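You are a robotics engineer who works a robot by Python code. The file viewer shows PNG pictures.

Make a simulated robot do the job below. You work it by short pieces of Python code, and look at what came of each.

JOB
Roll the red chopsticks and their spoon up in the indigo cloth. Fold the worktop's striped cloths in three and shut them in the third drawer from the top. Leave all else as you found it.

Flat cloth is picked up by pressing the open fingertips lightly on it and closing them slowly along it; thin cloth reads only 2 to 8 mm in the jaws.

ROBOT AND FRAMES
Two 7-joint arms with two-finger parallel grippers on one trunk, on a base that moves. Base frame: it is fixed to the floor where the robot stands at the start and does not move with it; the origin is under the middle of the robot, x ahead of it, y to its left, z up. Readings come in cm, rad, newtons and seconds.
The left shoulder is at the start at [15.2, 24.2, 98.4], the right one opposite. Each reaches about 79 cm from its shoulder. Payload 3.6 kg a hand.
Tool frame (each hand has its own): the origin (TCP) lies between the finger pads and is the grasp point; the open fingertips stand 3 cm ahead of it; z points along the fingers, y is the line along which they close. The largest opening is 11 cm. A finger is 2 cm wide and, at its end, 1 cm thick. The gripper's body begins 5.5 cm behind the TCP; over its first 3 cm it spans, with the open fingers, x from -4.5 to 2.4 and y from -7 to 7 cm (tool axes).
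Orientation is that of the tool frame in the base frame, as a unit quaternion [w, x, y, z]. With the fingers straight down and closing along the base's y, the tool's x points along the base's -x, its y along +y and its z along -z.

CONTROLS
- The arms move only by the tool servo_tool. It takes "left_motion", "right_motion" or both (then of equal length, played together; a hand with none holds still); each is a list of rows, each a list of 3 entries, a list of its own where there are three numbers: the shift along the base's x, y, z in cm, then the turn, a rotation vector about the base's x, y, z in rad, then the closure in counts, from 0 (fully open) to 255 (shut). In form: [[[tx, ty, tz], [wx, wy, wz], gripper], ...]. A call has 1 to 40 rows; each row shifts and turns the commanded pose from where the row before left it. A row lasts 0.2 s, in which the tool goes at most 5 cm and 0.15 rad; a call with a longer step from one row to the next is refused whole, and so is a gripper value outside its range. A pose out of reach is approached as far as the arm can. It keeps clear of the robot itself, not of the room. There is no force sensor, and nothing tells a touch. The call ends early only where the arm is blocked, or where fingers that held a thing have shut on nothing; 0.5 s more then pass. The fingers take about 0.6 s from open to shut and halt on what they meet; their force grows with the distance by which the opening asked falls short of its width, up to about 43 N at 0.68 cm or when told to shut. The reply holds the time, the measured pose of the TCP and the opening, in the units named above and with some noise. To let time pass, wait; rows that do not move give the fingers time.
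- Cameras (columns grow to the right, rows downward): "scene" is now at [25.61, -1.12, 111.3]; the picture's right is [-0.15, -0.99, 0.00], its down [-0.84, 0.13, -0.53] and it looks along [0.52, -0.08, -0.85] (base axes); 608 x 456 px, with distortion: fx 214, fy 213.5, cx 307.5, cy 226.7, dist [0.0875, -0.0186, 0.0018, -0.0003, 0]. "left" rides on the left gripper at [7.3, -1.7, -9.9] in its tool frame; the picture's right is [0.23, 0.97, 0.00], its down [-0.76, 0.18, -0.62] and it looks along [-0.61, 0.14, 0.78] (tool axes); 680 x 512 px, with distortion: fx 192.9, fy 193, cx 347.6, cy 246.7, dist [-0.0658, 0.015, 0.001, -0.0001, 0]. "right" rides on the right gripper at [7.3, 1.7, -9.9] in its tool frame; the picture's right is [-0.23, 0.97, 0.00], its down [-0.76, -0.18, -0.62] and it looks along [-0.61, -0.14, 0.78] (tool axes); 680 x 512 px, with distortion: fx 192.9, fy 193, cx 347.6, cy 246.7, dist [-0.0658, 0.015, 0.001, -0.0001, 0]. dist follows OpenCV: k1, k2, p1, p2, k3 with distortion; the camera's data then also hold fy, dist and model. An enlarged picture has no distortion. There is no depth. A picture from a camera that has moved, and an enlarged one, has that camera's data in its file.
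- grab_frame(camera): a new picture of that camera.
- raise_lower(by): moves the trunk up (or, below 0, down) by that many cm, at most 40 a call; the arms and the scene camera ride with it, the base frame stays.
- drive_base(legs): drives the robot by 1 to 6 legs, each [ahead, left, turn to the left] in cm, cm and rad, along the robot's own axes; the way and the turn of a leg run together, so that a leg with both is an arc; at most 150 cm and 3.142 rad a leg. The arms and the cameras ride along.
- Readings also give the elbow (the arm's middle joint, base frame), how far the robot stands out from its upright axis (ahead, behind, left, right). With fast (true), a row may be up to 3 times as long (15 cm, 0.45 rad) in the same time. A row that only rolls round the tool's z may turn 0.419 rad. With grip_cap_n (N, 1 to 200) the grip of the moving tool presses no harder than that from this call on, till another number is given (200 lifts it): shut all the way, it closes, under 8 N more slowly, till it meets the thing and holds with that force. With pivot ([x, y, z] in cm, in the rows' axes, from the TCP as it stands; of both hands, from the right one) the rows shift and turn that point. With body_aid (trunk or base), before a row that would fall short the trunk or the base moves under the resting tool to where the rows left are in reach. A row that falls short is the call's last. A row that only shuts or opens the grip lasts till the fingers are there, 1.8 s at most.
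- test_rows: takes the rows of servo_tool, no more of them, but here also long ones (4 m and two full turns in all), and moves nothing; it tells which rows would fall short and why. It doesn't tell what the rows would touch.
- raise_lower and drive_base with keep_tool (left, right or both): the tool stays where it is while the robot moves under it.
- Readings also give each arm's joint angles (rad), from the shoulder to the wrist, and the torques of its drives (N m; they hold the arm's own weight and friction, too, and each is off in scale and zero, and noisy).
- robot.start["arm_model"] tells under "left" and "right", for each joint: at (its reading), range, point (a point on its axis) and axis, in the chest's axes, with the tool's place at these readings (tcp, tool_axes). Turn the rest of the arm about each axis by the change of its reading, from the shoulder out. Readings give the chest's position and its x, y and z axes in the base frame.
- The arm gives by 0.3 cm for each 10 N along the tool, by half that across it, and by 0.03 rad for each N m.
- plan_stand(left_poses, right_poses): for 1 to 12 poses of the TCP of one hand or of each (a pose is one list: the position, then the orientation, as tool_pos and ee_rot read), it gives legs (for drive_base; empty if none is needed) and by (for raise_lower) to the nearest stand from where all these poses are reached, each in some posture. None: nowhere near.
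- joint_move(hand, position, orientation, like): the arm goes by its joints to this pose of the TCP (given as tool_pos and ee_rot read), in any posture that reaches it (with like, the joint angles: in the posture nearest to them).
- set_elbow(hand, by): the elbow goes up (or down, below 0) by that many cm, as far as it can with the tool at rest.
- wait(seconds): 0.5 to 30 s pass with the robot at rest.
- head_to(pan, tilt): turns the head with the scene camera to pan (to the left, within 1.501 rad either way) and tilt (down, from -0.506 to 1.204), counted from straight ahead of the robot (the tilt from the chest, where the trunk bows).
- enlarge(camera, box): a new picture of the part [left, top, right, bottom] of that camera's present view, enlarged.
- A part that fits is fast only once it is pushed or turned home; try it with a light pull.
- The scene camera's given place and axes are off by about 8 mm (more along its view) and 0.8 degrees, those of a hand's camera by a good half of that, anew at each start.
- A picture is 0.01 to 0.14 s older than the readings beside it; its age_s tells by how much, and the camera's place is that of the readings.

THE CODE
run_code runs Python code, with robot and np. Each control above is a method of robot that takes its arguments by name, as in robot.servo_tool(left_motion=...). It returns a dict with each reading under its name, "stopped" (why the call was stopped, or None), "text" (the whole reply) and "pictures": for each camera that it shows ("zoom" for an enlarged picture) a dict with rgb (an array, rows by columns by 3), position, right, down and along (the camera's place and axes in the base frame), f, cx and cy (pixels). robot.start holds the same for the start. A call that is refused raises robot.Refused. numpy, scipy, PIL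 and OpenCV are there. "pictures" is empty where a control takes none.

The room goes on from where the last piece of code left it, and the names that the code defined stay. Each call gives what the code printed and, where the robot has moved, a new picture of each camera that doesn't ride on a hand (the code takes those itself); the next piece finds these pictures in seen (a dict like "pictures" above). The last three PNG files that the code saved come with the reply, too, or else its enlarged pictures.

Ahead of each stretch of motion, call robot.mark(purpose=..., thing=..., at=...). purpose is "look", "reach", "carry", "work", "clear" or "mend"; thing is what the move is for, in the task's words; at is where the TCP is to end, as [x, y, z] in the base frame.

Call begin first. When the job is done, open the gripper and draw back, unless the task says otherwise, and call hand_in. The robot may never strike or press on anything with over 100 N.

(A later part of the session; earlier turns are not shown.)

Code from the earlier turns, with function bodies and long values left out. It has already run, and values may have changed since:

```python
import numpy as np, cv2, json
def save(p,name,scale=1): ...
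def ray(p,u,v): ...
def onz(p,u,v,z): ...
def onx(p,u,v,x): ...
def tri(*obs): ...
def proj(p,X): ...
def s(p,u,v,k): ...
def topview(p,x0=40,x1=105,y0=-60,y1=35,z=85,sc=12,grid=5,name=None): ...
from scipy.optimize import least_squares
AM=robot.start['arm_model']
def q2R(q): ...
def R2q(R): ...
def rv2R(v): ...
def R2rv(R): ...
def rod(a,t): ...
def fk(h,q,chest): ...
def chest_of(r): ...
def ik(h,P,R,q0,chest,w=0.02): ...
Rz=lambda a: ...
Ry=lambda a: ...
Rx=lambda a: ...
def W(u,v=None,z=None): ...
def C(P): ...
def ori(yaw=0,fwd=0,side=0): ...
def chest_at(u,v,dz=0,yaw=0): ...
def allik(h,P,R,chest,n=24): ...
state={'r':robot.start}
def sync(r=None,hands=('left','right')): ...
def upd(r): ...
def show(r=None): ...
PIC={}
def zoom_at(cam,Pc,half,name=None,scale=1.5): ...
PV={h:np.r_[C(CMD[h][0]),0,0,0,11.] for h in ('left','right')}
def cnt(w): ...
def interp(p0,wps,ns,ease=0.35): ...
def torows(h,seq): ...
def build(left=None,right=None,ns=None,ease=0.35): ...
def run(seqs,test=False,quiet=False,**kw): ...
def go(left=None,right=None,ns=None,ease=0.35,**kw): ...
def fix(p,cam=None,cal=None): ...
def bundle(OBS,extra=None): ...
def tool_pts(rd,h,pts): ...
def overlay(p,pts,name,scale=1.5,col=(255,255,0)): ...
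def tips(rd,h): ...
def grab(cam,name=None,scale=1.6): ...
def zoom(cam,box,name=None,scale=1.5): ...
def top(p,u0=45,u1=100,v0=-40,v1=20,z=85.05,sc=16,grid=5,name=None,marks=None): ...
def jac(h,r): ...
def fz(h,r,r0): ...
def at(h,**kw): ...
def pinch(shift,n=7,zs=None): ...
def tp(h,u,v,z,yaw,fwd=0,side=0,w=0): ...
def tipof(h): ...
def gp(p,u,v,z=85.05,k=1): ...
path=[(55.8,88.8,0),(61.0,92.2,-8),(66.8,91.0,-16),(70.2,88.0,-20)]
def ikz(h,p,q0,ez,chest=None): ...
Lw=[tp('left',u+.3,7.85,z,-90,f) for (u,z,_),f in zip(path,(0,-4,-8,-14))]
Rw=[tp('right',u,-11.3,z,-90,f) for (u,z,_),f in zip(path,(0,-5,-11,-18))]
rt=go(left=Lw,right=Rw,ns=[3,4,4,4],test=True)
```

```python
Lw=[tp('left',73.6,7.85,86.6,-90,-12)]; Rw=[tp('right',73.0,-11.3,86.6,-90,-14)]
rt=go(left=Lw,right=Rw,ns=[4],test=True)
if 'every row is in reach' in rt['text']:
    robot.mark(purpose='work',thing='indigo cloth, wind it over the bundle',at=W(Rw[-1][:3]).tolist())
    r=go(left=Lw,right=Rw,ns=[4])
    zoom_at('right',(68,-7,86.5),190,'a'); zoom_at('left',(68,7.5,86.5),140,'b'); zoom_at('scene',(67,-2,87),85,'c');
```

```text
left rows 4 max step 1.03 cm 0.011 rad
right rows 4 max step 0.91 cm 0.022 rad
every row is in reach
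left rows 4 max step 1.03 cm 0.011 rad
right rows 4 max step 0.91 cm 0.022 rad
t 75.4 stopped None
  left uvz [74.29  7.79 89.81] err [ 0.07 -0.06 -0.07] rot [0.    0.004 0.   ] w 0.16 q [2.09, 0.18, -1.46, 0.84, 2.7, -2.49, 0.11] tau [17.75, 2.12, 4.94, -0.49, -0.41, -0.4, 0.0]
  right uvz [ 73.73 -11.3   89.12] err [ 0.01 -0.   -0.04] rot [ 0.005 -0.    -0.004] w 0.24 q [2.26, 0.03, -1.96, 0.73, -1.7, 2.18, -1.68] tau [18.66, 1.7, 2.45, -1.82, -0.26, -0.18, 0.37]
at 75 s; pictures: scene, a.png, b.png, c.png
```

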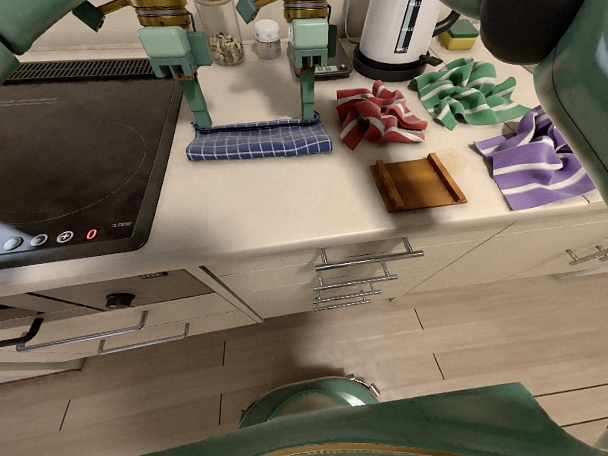

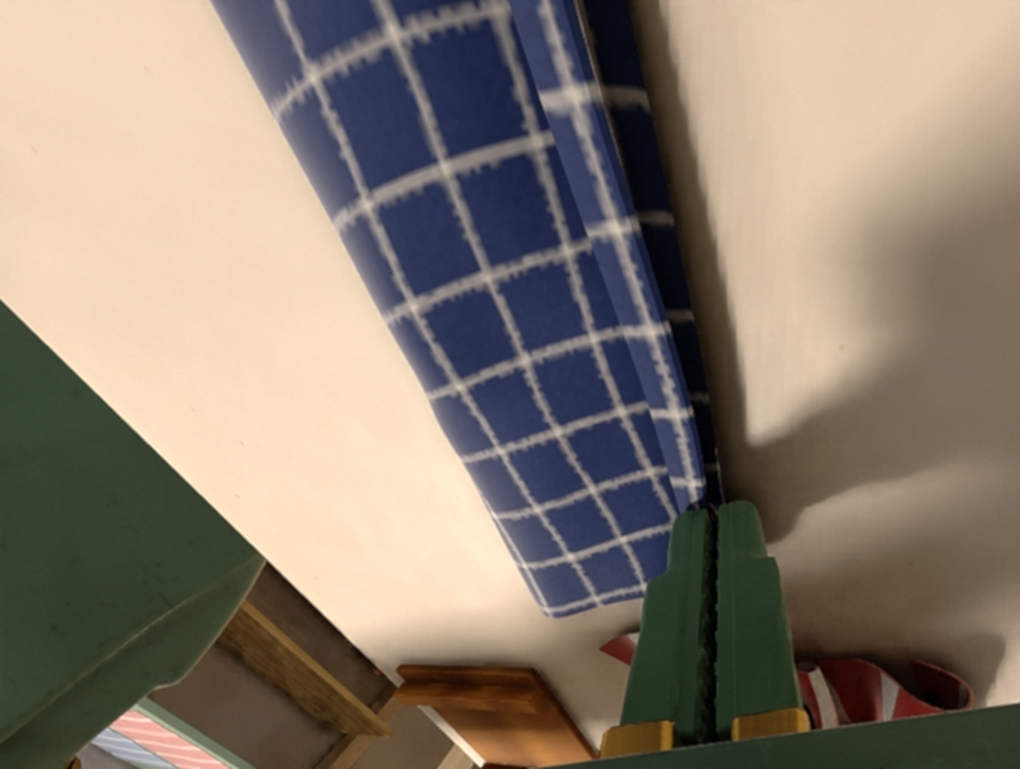

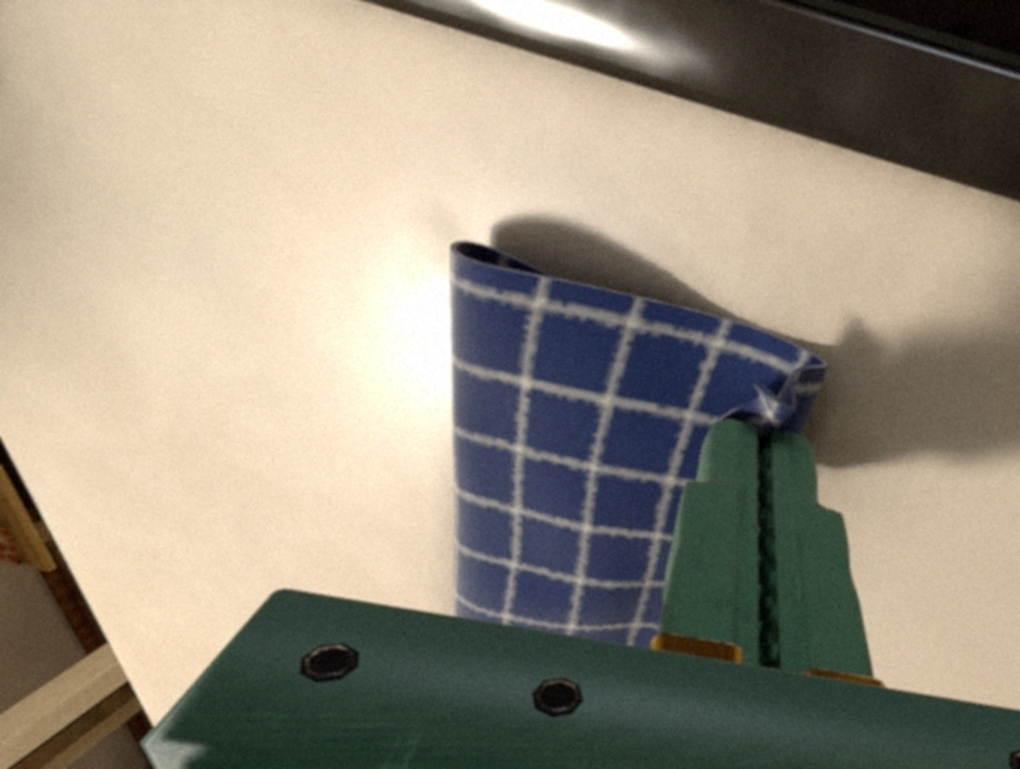

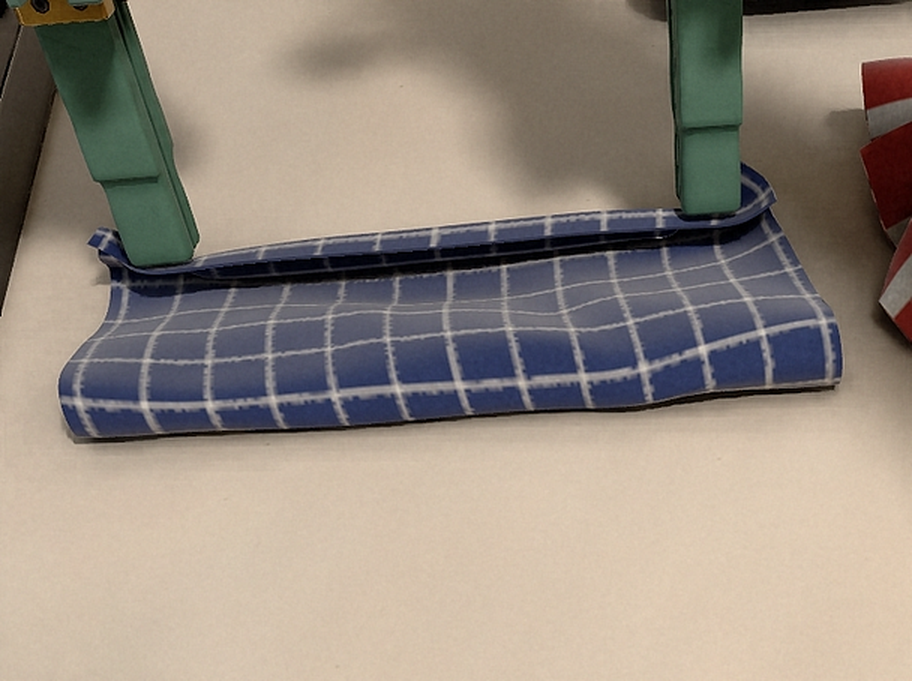

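```python
robot.mark(purpose='clear',thing='indigo cloth',at=W(66,-24,99).tolist())
Lw=[tp('left',74.0,7.85,86.7,-90,-11,0,4.2)]; Rw=[tp('right',73.4,-11.3,86.7,-90,-13,0,4.2)]
r=go(left=Lw,right=Rw,ns=[3],ease=1,quiet=True)
zoom_at('scene',(69,-2,87),85,'a');
Lw=[tp('left',76.3,7.8,88.6,-90,-2,0,4.2),tp('left',72,4.0,92,-90,0,0,6),tp('left',66.5,-1.5,91,-90,0,0,7)]
Rw=[tp('right',75.8,-11.4,88.6,-90,-3,0,4.2),tp('right',72,-19,96,-90,0,0,4.2),tp('right',64,-30,98,-90,0,0,4.2)]
rt=go(left=Lw,right=Rw,ns=[3,4,4],test=True)
if 'every row is in reach' in rt['text']:
    robot.mark(purpose='reach',thing='indigo roll',at=W(66.5,-1.5,88.7).tolist())
    r=go(left=Lw,right=Rw,ns=[3,4,4])
    zoom_at('left',(68,2,86.5),200,'b'); zoom_at('scene',(69,-2,87),85,'c');
```

```text
left rows 11 max step 2.38 cm 0.068 rad
right rows 11 max step 4.18 cm 0.075 rad
every row is in reach
left rows 11 max step 2.38 cm 0.068 rad
right rows 11 max step 4.18 cm 0.075 rad
t 79.8 stopped None
  left uvz [66.4  -1.52 94.33] err [-0.1  -0.02 -0.02] rot [ 0.004 -0.002 -0.001] w 6.84 q [2.21, 0.2, -1.46, 1.36, 2.58, -2.23, 0.42] tau [15.56, 1.34, 6.52, -1.84, 0.04, 0.01, -0.07]
  right uvz [ 63.91 -30.02 100.65] err [-0.09 -0.02 -0.  ] rot [-0.    -0.003 -0.002] w 4.2 q [2.7, 0.78, -1.95, 1.62, -1.78, 2.13, -1.52] tau [12.67, -4.08, 4.76, -2.02, 0.11, -0.2, 0.32]
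at 80 s; pictures: scene, a.png, b.png, c.png
```

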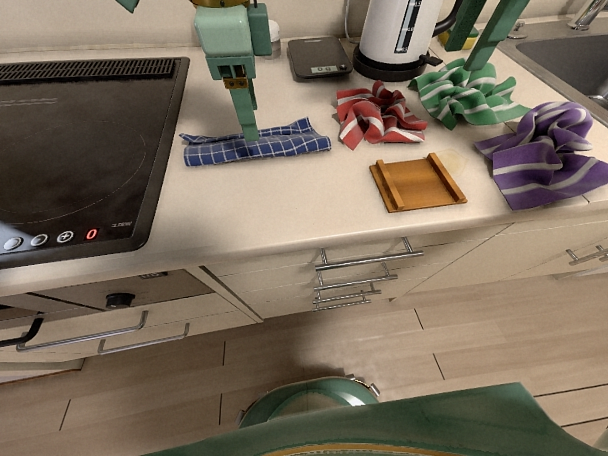

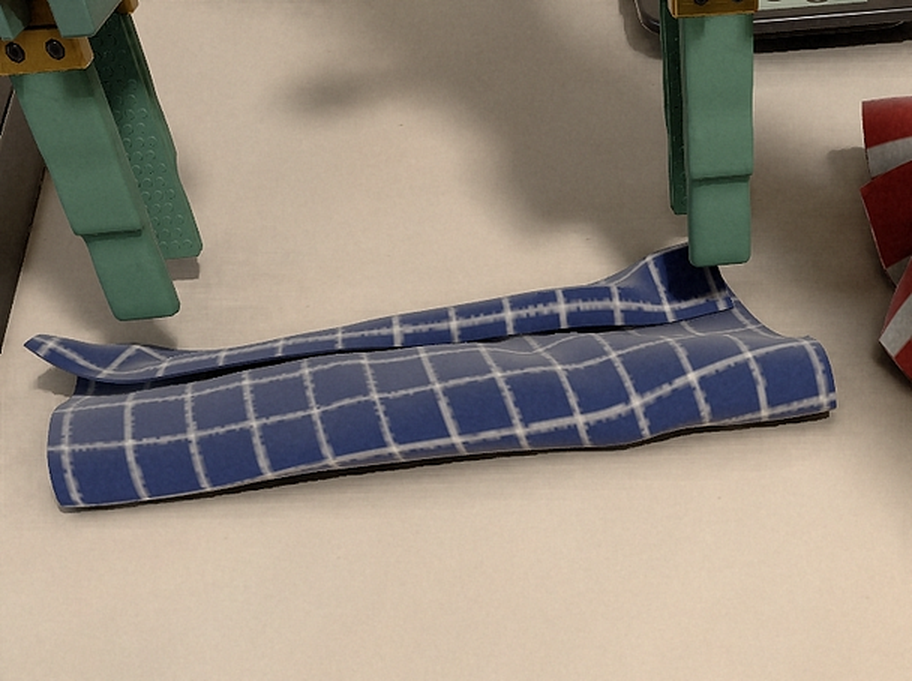

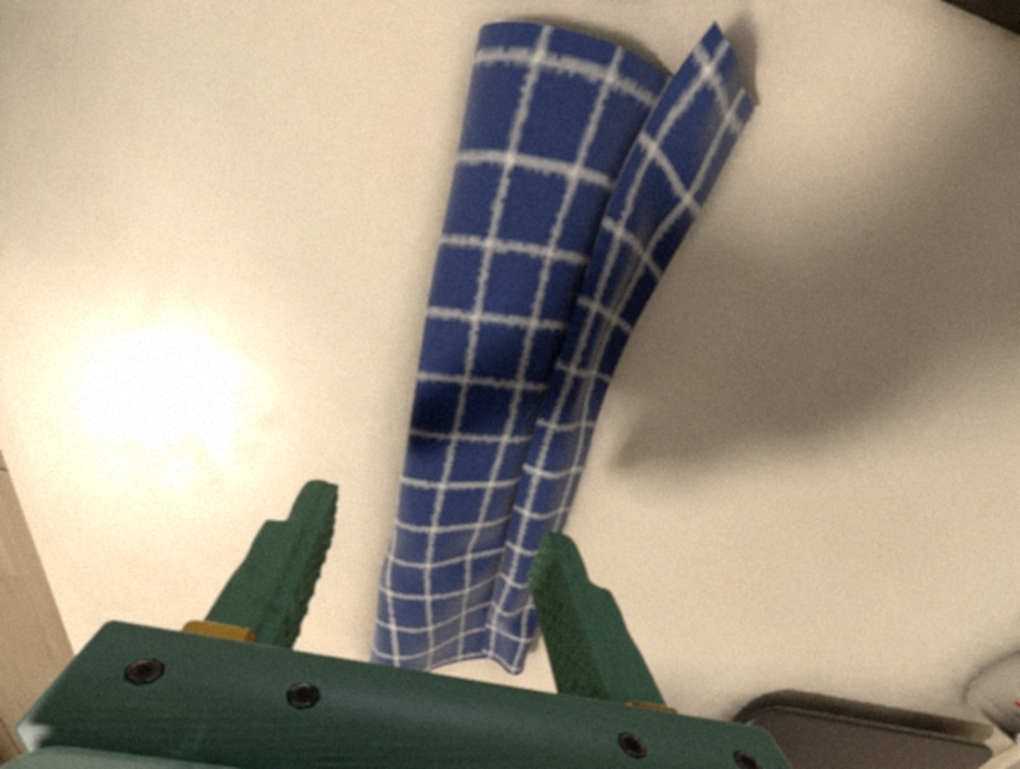

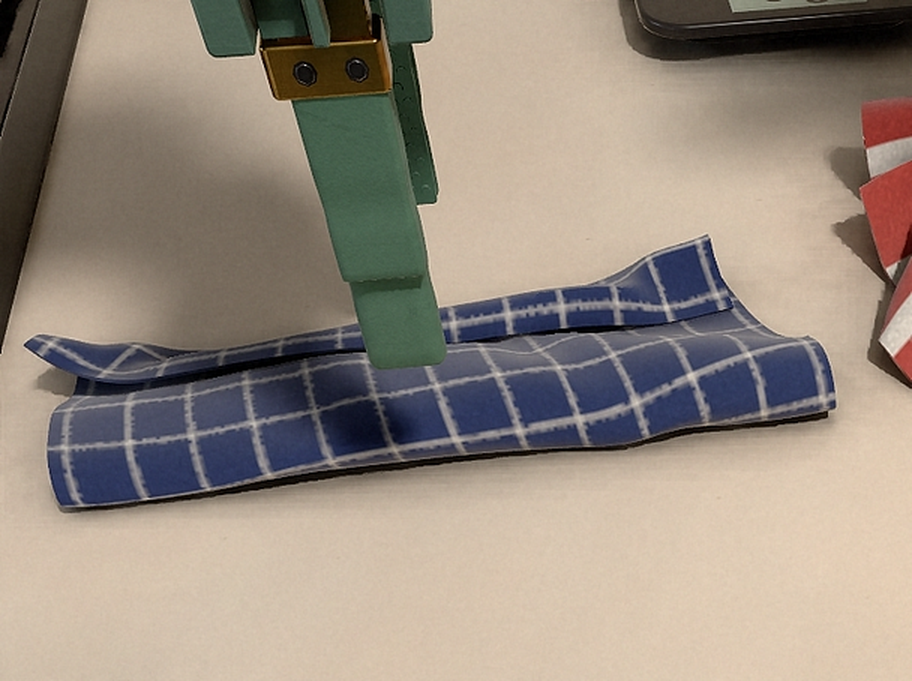

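```python
def T(*obs):
    X,e=tri(*[(fix(PIC[n] if isinstance(n,str) else n),(u+.5)/k_-.5,(v+.5)/k_-.5) for n,u,v,k_ in obs]); return C(X).round(2),e
k=1.5
for nm,b,c in [('A2',(510,160),(127,441)),('A4',(478,317),(257,416)),('A5',(468,380),(320,403)),('A7',(445,485),(443,381)),('A8',(436,529),(500,372)),
               ('B2',(576,176),(124,404)),('B3',(555,252),(190,394)),('B4',(537,323),(249,382)),('B5',(522,385),(309,366)),
               ('E3',(605,218),(160,378)),('E4',(580,297),(215,368)),('E5',(557,365),(283,359)),('E7',(526,466),(397,346)),('E8',(517,512),(453,338))]:
    print(nm,T(('b',*b,k),('c',*c,k)))
c=PIC['c'];b=PIC['b']
print('near side',[gp(c,u,v,85.3,k) for u,v in [(65,510),(300,478),(420,463),(620,447),(830,412)]])
print('near sil',[gp(b,u,v,86,k) for u,v in [(480,30),(430,300),(400,490),(375,640)]])
print('far fold',[gp(b,u,v,85.6,k) for u,v in [(752,105),(660,285),(610,385),(580,480),(530,650)]])
zoom_at('right',(67,-13,86),60,'a');
zoom_at('left',(67,-1.5,86),70,'d');
```

```text
A2 (array([65.93,  8.44, 86.2 ]), [0.03, 0.03])
A4 (array([66.16,  4.4 , 86.45]), [0.09, 0.09])
A5 (array([66.37,  2.42, 86.51]), [0.13, 0.13])
A7 (array([66.5 , -1.59, 86.75]), [0.14, 0.14])
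A8 (array([66.57, -3.51, 86.88]), [0.06, 0.06])
B2 (array([67.93,  8.67, 86.11]), [0.12, 0.12])
B3 (array([68.05,  6.71, 86.12]), [0.03, 0.03])
B4 (array([68.17,  4.75, 86.27]), [0.03, 0.03])
B5 (array([68.31,  2.77, 86.53]), [0.08, 0.08])
E3 (array([69.28,  7.86, 85.94]), [0.04, 0.04])
E4 (array([69.28,  5.87, 86.15]), [0.07, 0.07])
E5 (array([69.37,  3.7 , 86.16]), [0.01, 0.01])
E7 (array([69.58, -0.12, 86.11]), [0.01, 0.01])
E8 (array([69.87, -2.1 , 86.09]), [0.12, 0.12])
near side [array([64.08, 10.55, 85.3 ]), array([64.44,  3.24, 85.3 ]), array([64.57, -0.6 , 85.3 ]), array([64.35, -7.13, 85.3 ]), array([ 65.  , -14.31,  85.3 ])]
near sil [array([64.41, 10.57, 86.  ]), array([64.44,  4.54, 86.  ]), array([64.7 , -2.44, 86.  ]), array([ 64.96, -11.37,  86.  ])]
far fold [array([72.33, 11.18, 85.6 ]), array([71.98,  6.76, 85.6 ]), array([71.76,  3.47, 85.6 ]), array([72.23, -0.35, 85.6 ]), array([ 73.71, -10.48,  85.6 ])]
at 80 s; pictures: a.png, d.png
```

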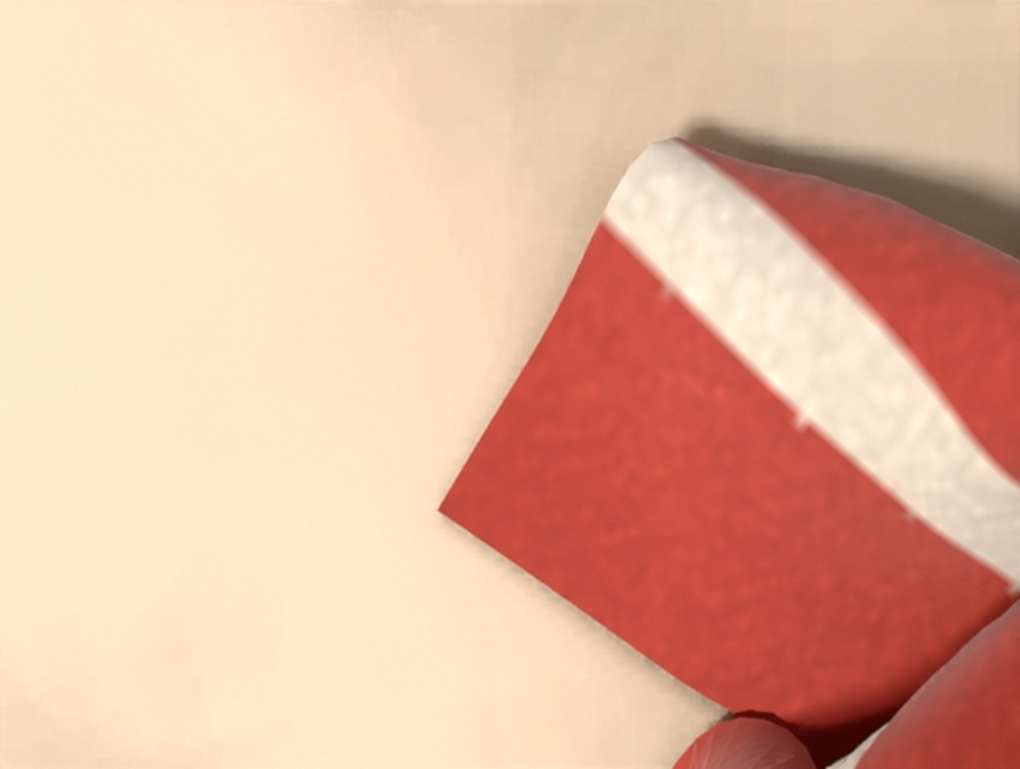

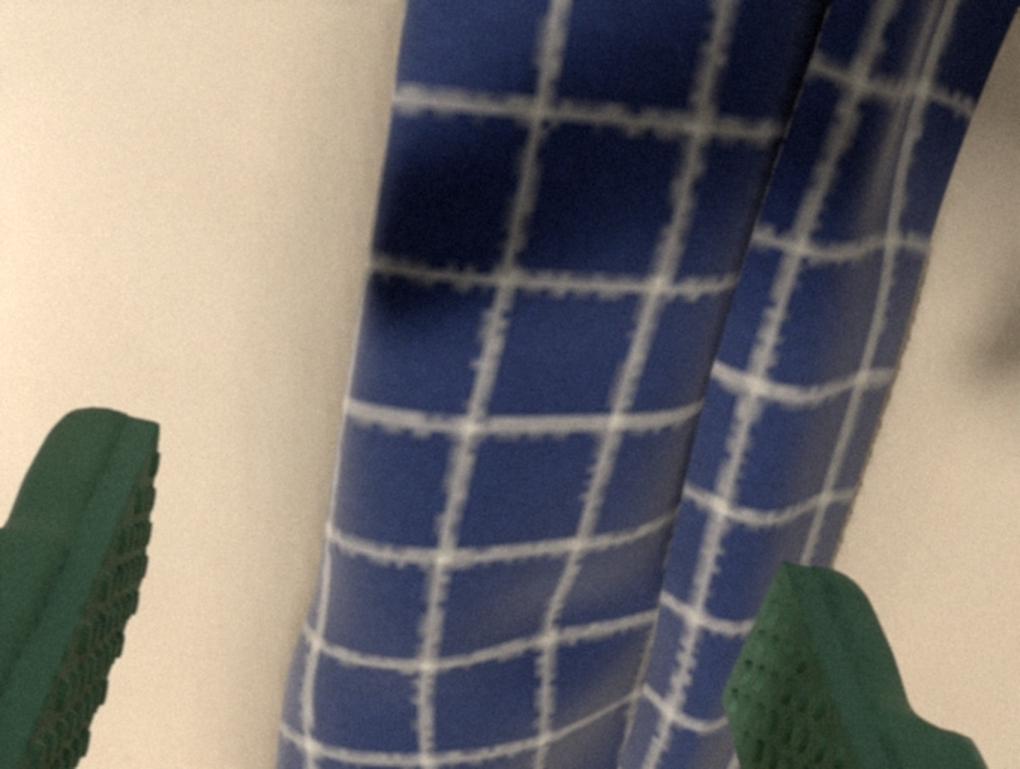

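```python
robot.mark(purpose='reach',thing='indigo roll',at=W(67.2,-1.5,88.6).tolist())
Lw=[tp('left',65.3,-1.5,87.6,-90,0,0,6.6),tp('left',65.4,-1.5,86.55,-90,0,0,6.6),tp('left',66.5,-1.5,85.85,-90,0,0,6.6),tp('left',67.3,-1.5,85.35,-90,0,0,6.6)]
r0=state['r']
r=go(left=Lw,ns=[3,2,3,3]); print(fz('left',r,r0))
zoom_at('left',(68,1,86),130,'b'); zoom_at('scene',(69,-2,87),85,'c');
```

```text
left rows 11 max step 1.50 cm 0.000 rad
t 82.3 stopped None
  left uvz [67.25 -1.58 88.71] err [-0.05 -0.08  0.01] rot [0.002 0.001 0.001] w 6.54 q [2.07, 0.21, -1.44, 1.39, 2.42, -2.18, 0.39] tau [16.41, 0.46, 6.17, -0.43, -0.05, 0.01, 0.01]
  right uvz [ 63.92 -30.02 100.63] err [-0.08 -0.02 -0.02] rot [-0.002 -0.001 -0.002] w 4.2 q [2.7, 0.77, -1.95, 1.61, -1.78, 2.13, -1.52] tau [12.38, -3.84, 5.09, -1.75, 0.11, -0.28, 0.36]
-0.769573518217396
at 82 s; pictures: scene, b.png, c.png
```

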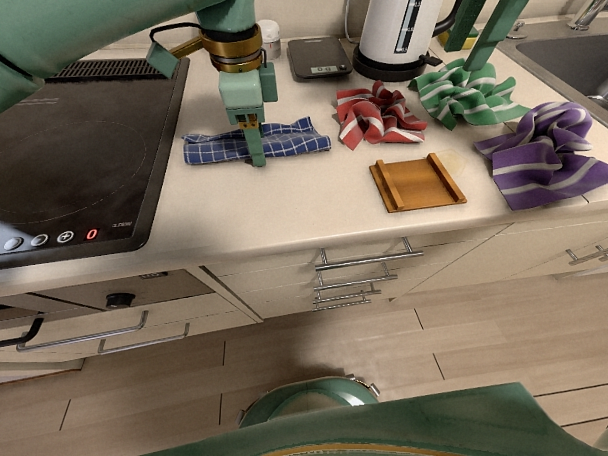

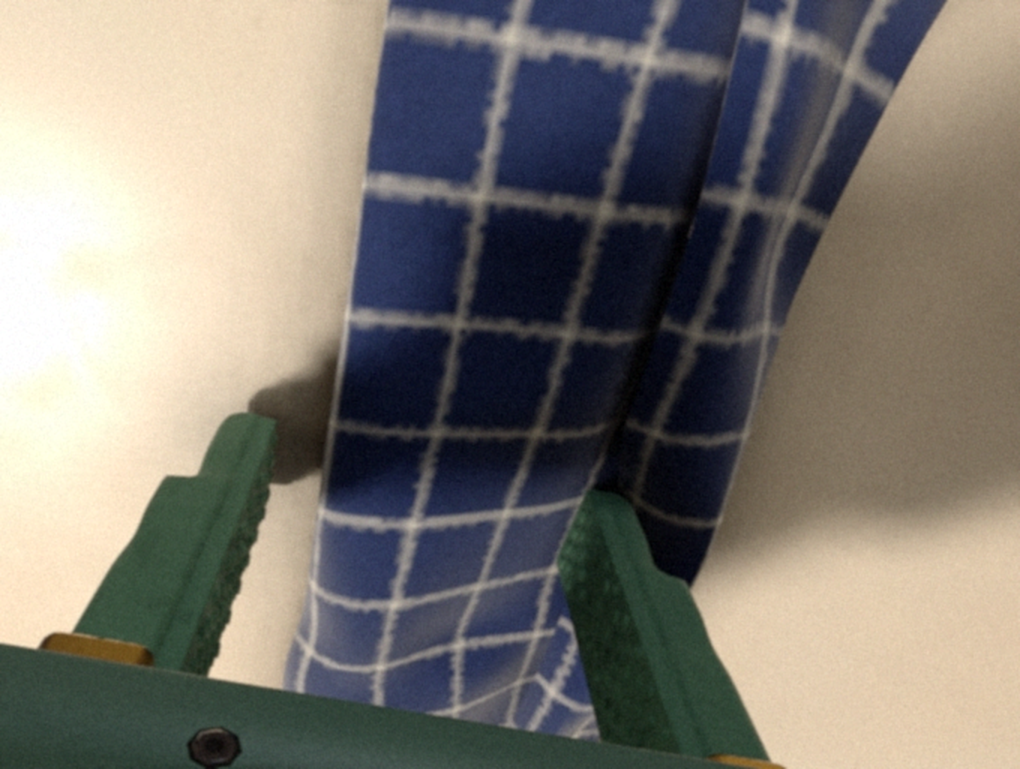

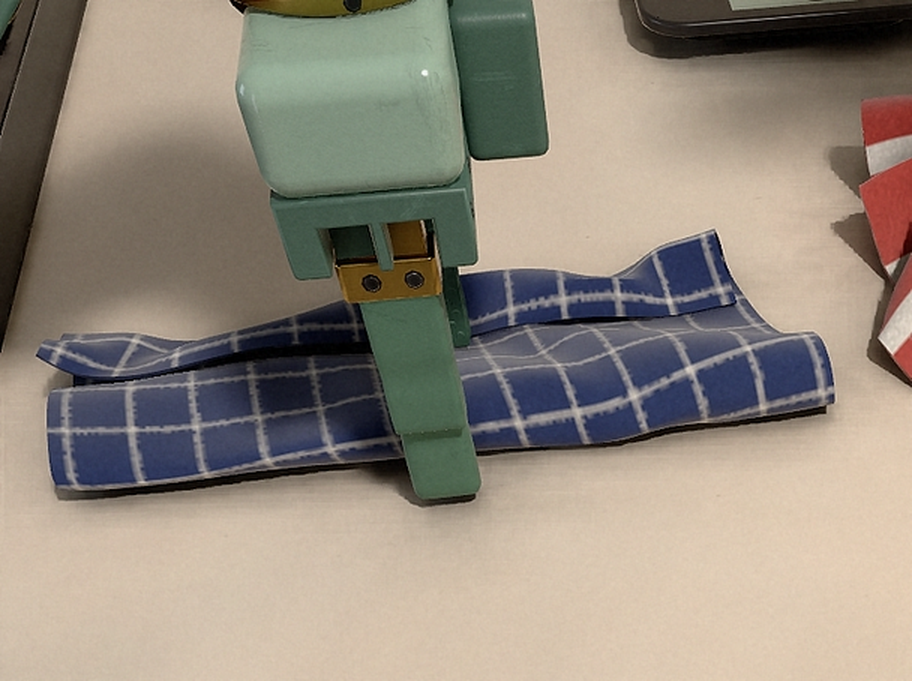

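```python
robot.mark(purpose='work',thing='indigo roll, grip and turn the end under',at=W(67.6,-1.5,88.5).tolist())
a=PV['left'].copy(); b=at('left',du=.4,dz=-.15,w=0)
seq=np.array([a+(b-a)*t for t in (.25,.5,1,1,1)])
r=run({'left':seq},grip_cap_n=15)
zoom_at('left',(68,1,86),130,'a');
if r['left_gripper_width']>1.5:
    r=go(left=[tp('left',69,-1.4,89,-90,0),tp('left',73,-1.2,93,-90,5)],ns=[4,4])
    zoom_at('left',(73,1,92),190,'b'); zoom_at('scene',(72,-2,91),85,'c');
```

```text
left rows 5 max step 0.21 cm 0.000 rad
t 83.8 stopped None
  left uvz [67.6  -1.55 88.61] err [-0.1  -0.05  0.06] rot [0.002 0.004 0.001] w 4.44 q [2.06, 0.2, -1.44, 1.37, 2.42, -2.18, 0.38] tau [16.48, 0.97, 6.26, -0.27, 0.05, 0.02, 0.04]
  right uvz [ 63.93 -30.01 100.64] err [-0.07 -0.01 -0.01] rot [-0.002 -0.001 -0.002] w 4.2 q [2.7, 0.77, -1.95, 1.61, -1.78, 2.13, -1.52] tau [12.45, -3.91, 5.08, -1.82, 0.08, -0.27, 0.37]
left rows 8 max step 1.67 cm 0.030 rad
t 86.5 stopped None
  left uvz [72.68 -1.25 96.35] err [-0.06 -0.05  0.01] rot [-0.001  0.002 -0.   ] w 0.0 q [2.2, 0.09, -1.4, 1.05, 2.45, -2.28, 0.24] tau [16.15, 1.21, 5.32, -0.91, -0.08, -0.13, -0.1]
  right uvz [ 63.93 -30.01 100.64] err [-0.07 -0.01 -0.01] rot [-0.002 -0.001 -0.002] w 4.2 q [2.7, 0.77, -1.95, 1.61, -1.78, 2.13, -1.52] tau [12.29, -3.78, 5.03, -1.82, 0.07, -0.28, 0.38]
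at 86 s; pictures: scene, a.png, b.png, c.png
```

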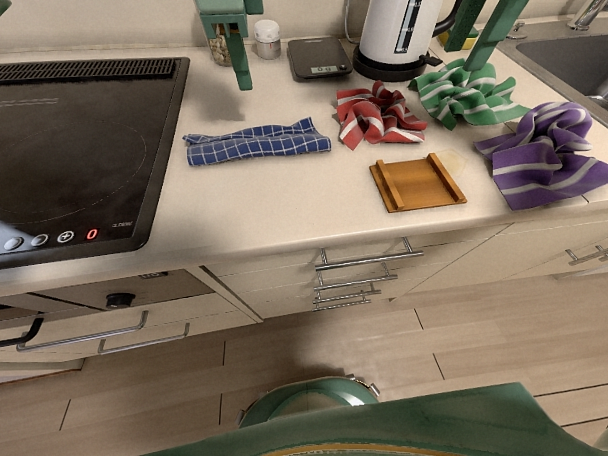

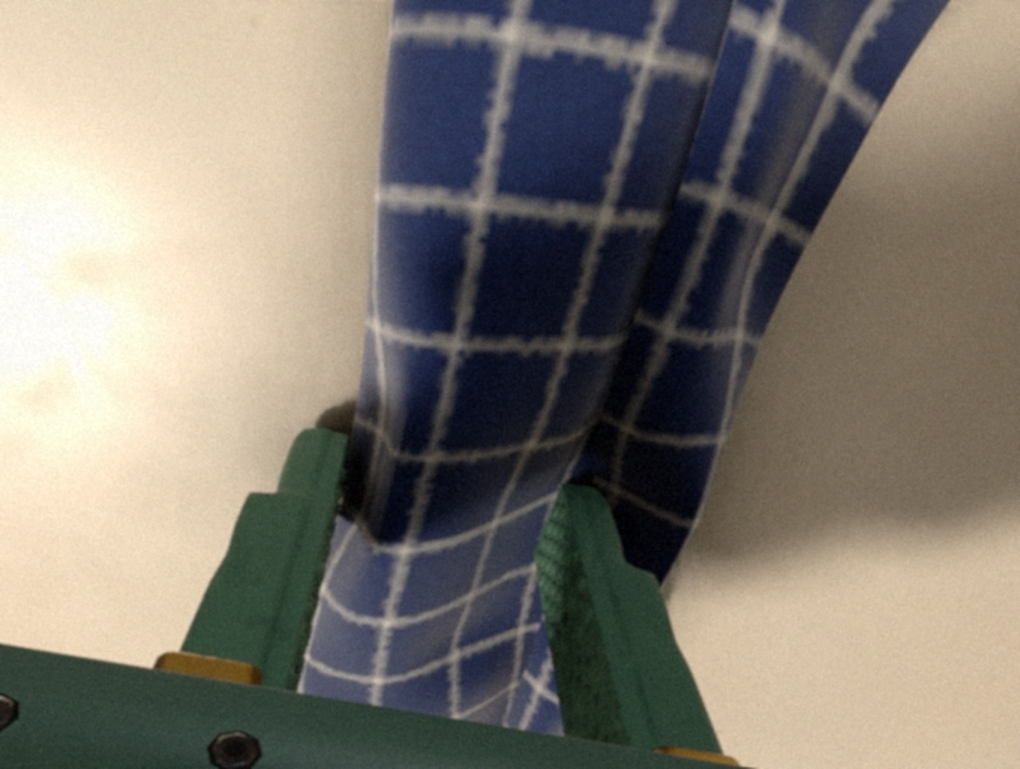

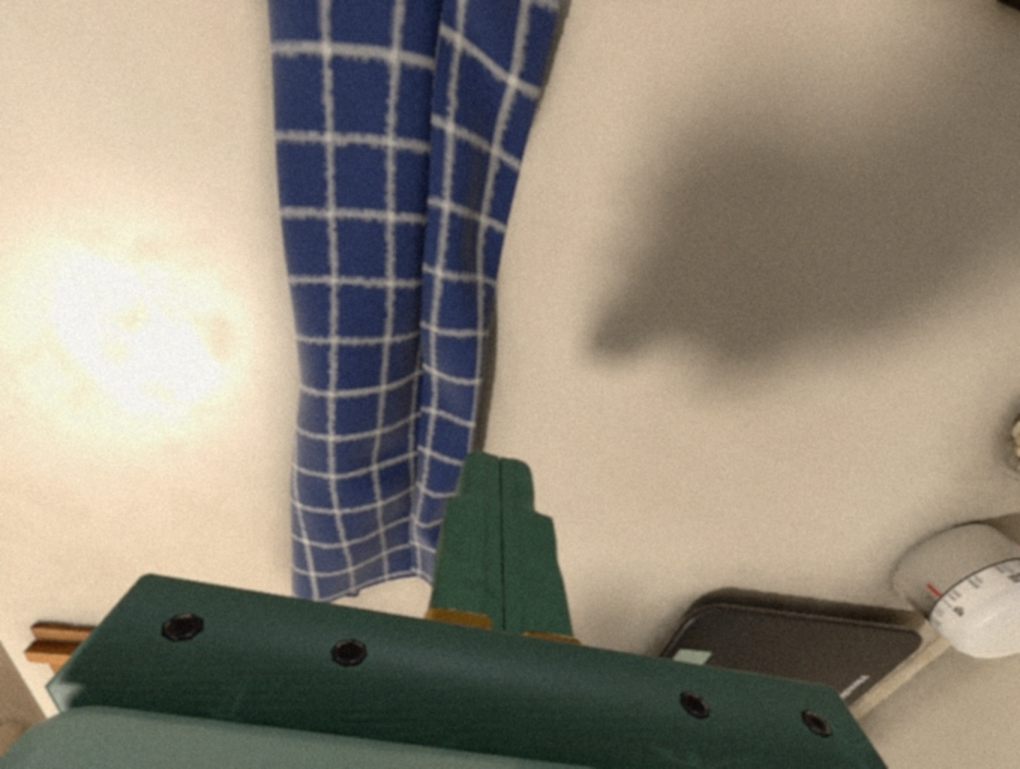

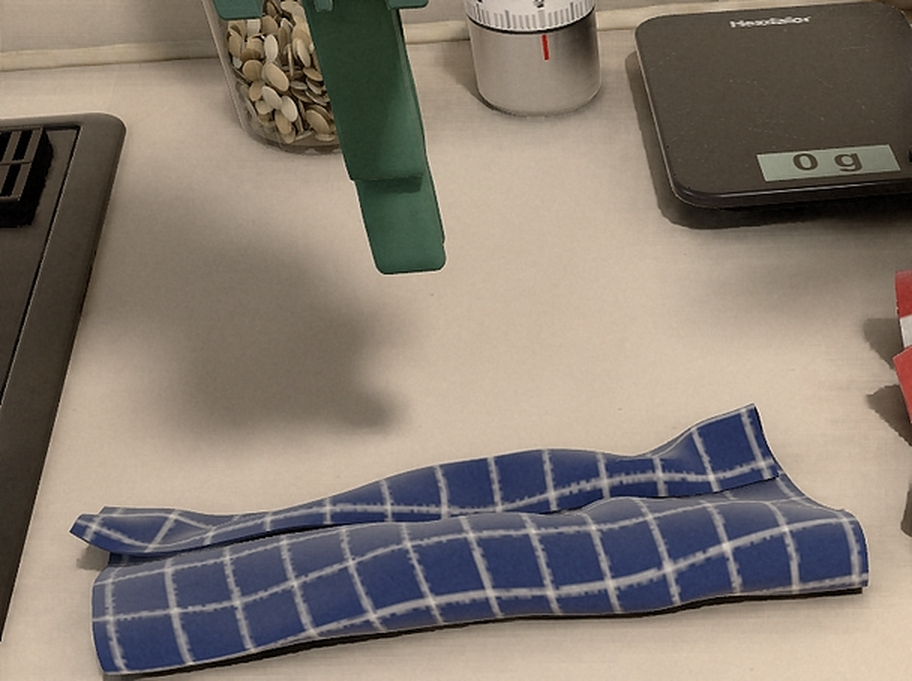

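```python
c=PIC['c'];b=PIC['b']
print('near side',[gp(c,u,v,85.3,k) for u,v in [(110,674),(300,642),(480,617),(640,612),(865,588)]])
print('near sil',[gp(b,u,v,86,k) for u,v in [(270,45),(285,280),(298,392),(293,470),(293,590)]])
print('tail edge',[gp(b,u,v,86.15,k) for u,v in [(432,100),(424,270),(420,365),(417,440),(412,540)]])
print('tail edge',[gp(c,u,v,86.15,k) for u,v in [(205,548),(330,526),(450,515),(560,510),(660,497)]])
print('far fold',[gp(b,u,v,86,k) for u,v in [(535,100),(497,270),(482,365),(472,440)]])
top(b,58,80,-16,14,z=86.2,sc=32,grid=1,name='t1');
```

```text
near side [array([64.38, 10.08, 85.3 ]), array([64.96,  4.2 , 85.3 ]), array([65.27, -1.58, 85.3 ]), array([64.72, -6.79, 85.3 ]), array([ 64.76, -14.35,  85.3 ])]
near sil [array([64.65,  7.72, 86.  ]), array([64.91,  1.72, 86.  ]), array([65.32, -2.38, 86.  ]), array([65.06, -6.15, 86.  ]), array([ 64.95, -13.83,  86.  ])]
tail edge [array([69.31,  7.68, 86.15]), array([69.73,  3.16, 86.15]), array([70.07, -0.21, 86.15]), array([70.4 , -3.5 , 86.15]), array([70.92, -9.14, 86.15])]
tail edge [array([69.  ,  7.2 , 86.15]), array([69.53,  3.13, 86.15]), array([69.51, -0.89, 86.15]), array([69.21, -4.6 , 86.15]), array([69.4 , -8.05, 86.15])]
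far fold [array([72.4 ,  8.46, 86.  ]), array([72.35,  3.73, 86.  ]), array([72.56,  0.27, 86.  ]), array([72.85, -3.09, 86.  ])]
at 86 s; pictures: t1.png
```

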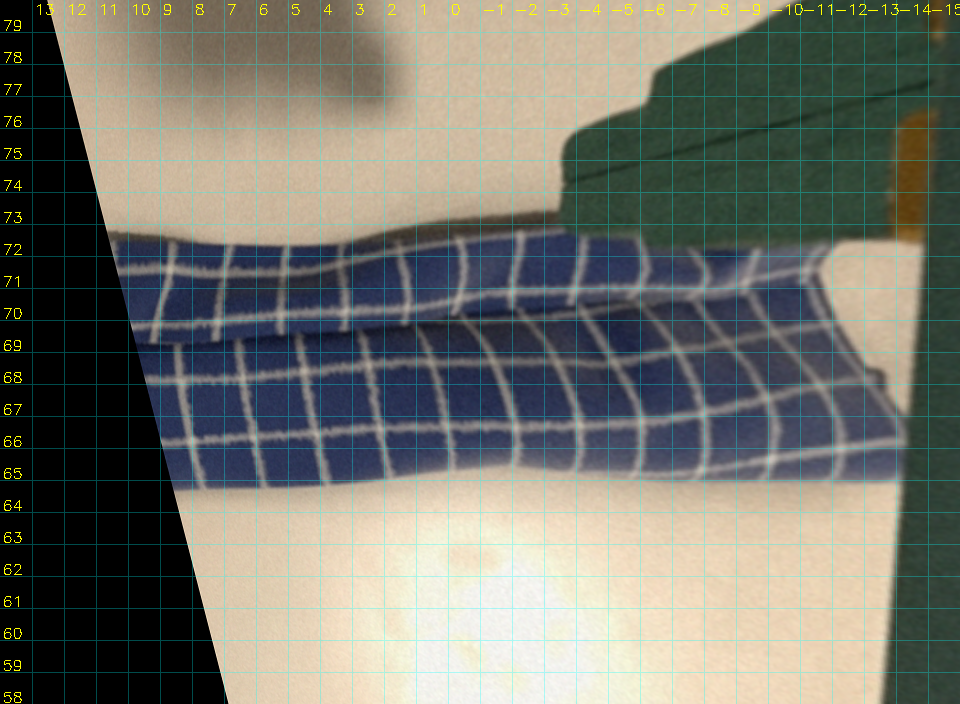

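```python
robot.mark(purpose='mend',thing='indigo roll, grip anew',at=W(67.5,-1.5,88.55).tolist())
Lw=[tp('left',68.0,-1.4,90.5,-90,2,0,6.2),tp('left',65.8,-1.5,87.6,-90,0,0,6.2),tp('left',65.9,-1.5,86.55,-90,0,0,6.2),tp('left',66.8,-1.5,85.85,-90,0,0,6.2),tp('left',67.5,-1.5,85.25,-90,0,0,6.2)]
r0=state['r']
r=go(left=Lw,ns=[3,3,2,2,3],grip_cap_n=200)
zoom_at('left',(68,1,86),130,'a');
r=run({'left':np.array([at('left',w=5.0,du=.1),at('left',w=4.0,du=.2),at('left',w=0,du=.2)])})
zoom_at('left',(68,1,86),130,'b'); zoom_at('scene',(69,-2,87),85,'c');
```

```text
left rows 13 max step 2.20 cm 0.021 rad
t 89.5 stopped None
  left uvz [67.44 -1.59 88.62] err [-0.06 -0.09  0.02] rot [0.003 0.003 0.002] w 6.24 q [2.07, 0.2, -1.44, 1.38, 2.42, -2.18, 0.39] tau [16.24, 0.18, 6.14, -0.56, -0.1, 0.11, -0.04]
  right uvz [ 63.93 -30.01 100.64] err [-0.07 -0.01 -0.01] rot [-0.002 -0.001 -0.002] w 4.2 q [2.7, 0.77, -1.95, 1.61, -1.78, 2.13, -1.52] tau [12.26, -3.69, 4.97, -1.8, 0.07, -0.29, 0.38]
left rows 3 max step 0.10 cm 0.000 rad
t 91.1 stopped None
  left uvz [67.64 -1.59 88.85] err [-0.06 -0.09  0.25] rot [-0.001  0.007 -0.001] w 1.12 q [2.07, 0.2, -1.44, 1.36, 2.42, -2.18, 0.37] tau [14.29, 0.18, 5.28, -0.82, -0.27, -0.14, 0.01]
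  right uvz [ 63.89 -30.01 100.65] err [-0.11 -0.01 -0.  ] rot [-0.002 -0.001 -0.002] w 4.2 q [2.7, 0.77, -1.95, 1.61, -1.78, 2.13, -1.52] tau [12.78, -3.93, 5.02, -1.86, 0.08, -0.26, 0.36]
at 91 s; pictures: scene, a.png, b.png, c.png
```

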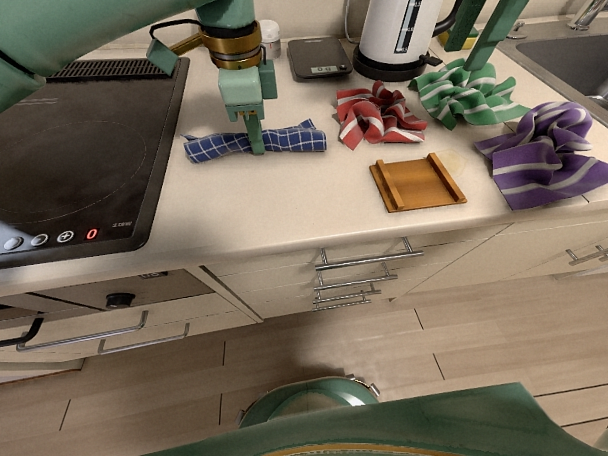

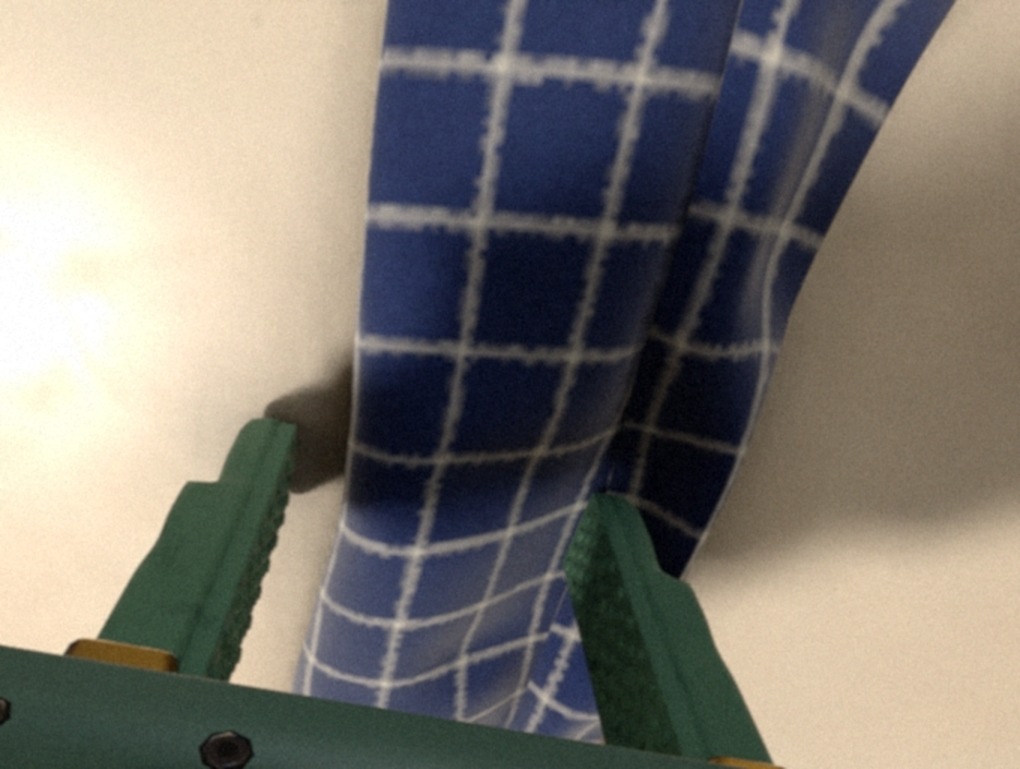

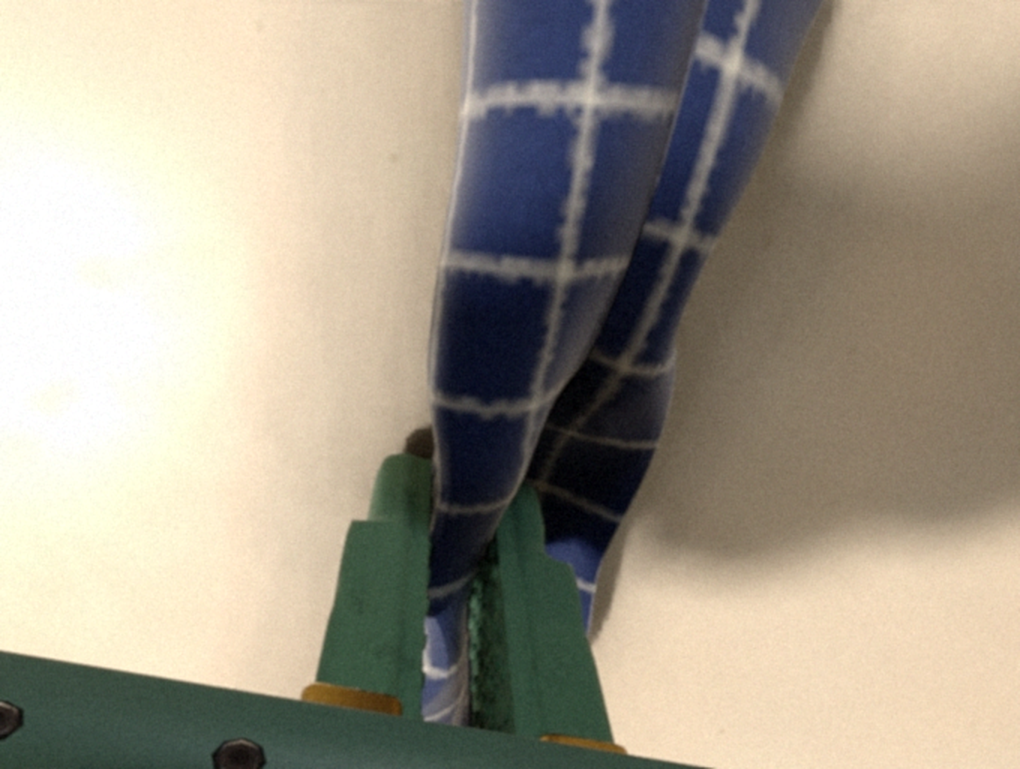

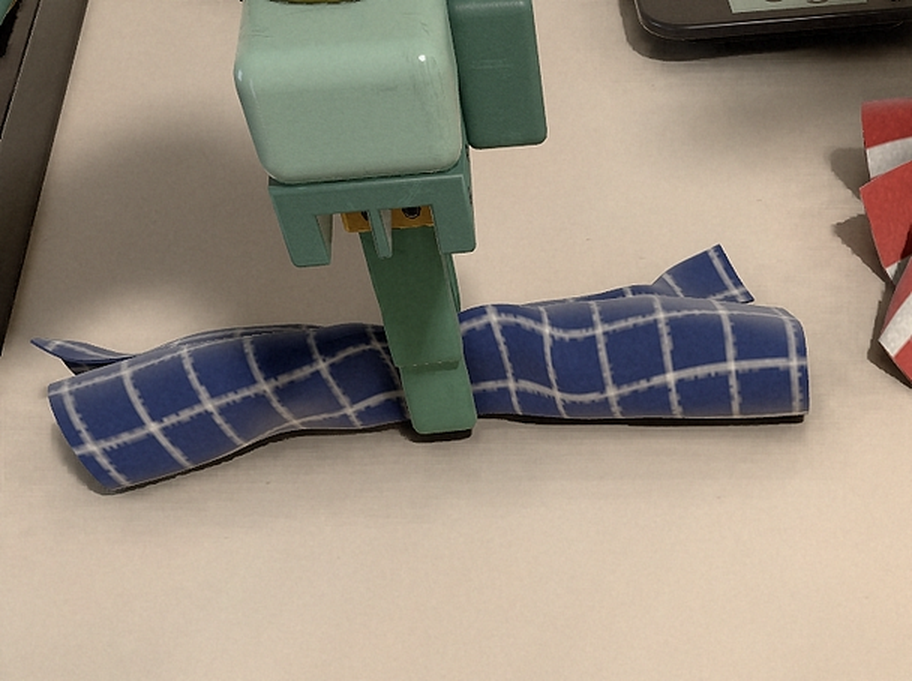

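```python
robot.mark(purpose='work',thing='indigo roll, lift and turn the end under',at=W(72,-1.2,96).tolist())
r=go(left=[tp('left',68.6,-1.4,89,-90,0),tp('left',73,-1.2,93,-90,3)],ns=[4,4])
zoom_at('left',(73,1,92),190,'b'); zoom_at('scene',(72,-2,91),85,'c'); grab('right','a');
```

```text
left rows 8 max step 1.79 cm 0.018 rad
t 93.1 stopped None
  left uvz [72.74 -1.3  96.42] err [-0.1  -0.1   0.07] rot [ 0.006  0.002 -0.002] w 1.1 q [2.21, 0.07, -1.41, 0.99, 2.5, -2.32, 0.22] tau [16.94, 1.67, 5.37, -0.4, -0.18, 0.1, -0.01]
  right uvz [ 63.93 -30.01 100.64] err [-0.07 -0.01 -0.01] rot [-0.002 -0.001 -0.002] w 4.2 q [2.7, 0.77, -1.95, 1.61, -1.78, 2.13, -1.52] tau [12.16, -3.63, 5.16, -1.81, 0.1, -0.28, 0.35]
at 95 s; pictures: scene, b.png, c.png, a.png
```

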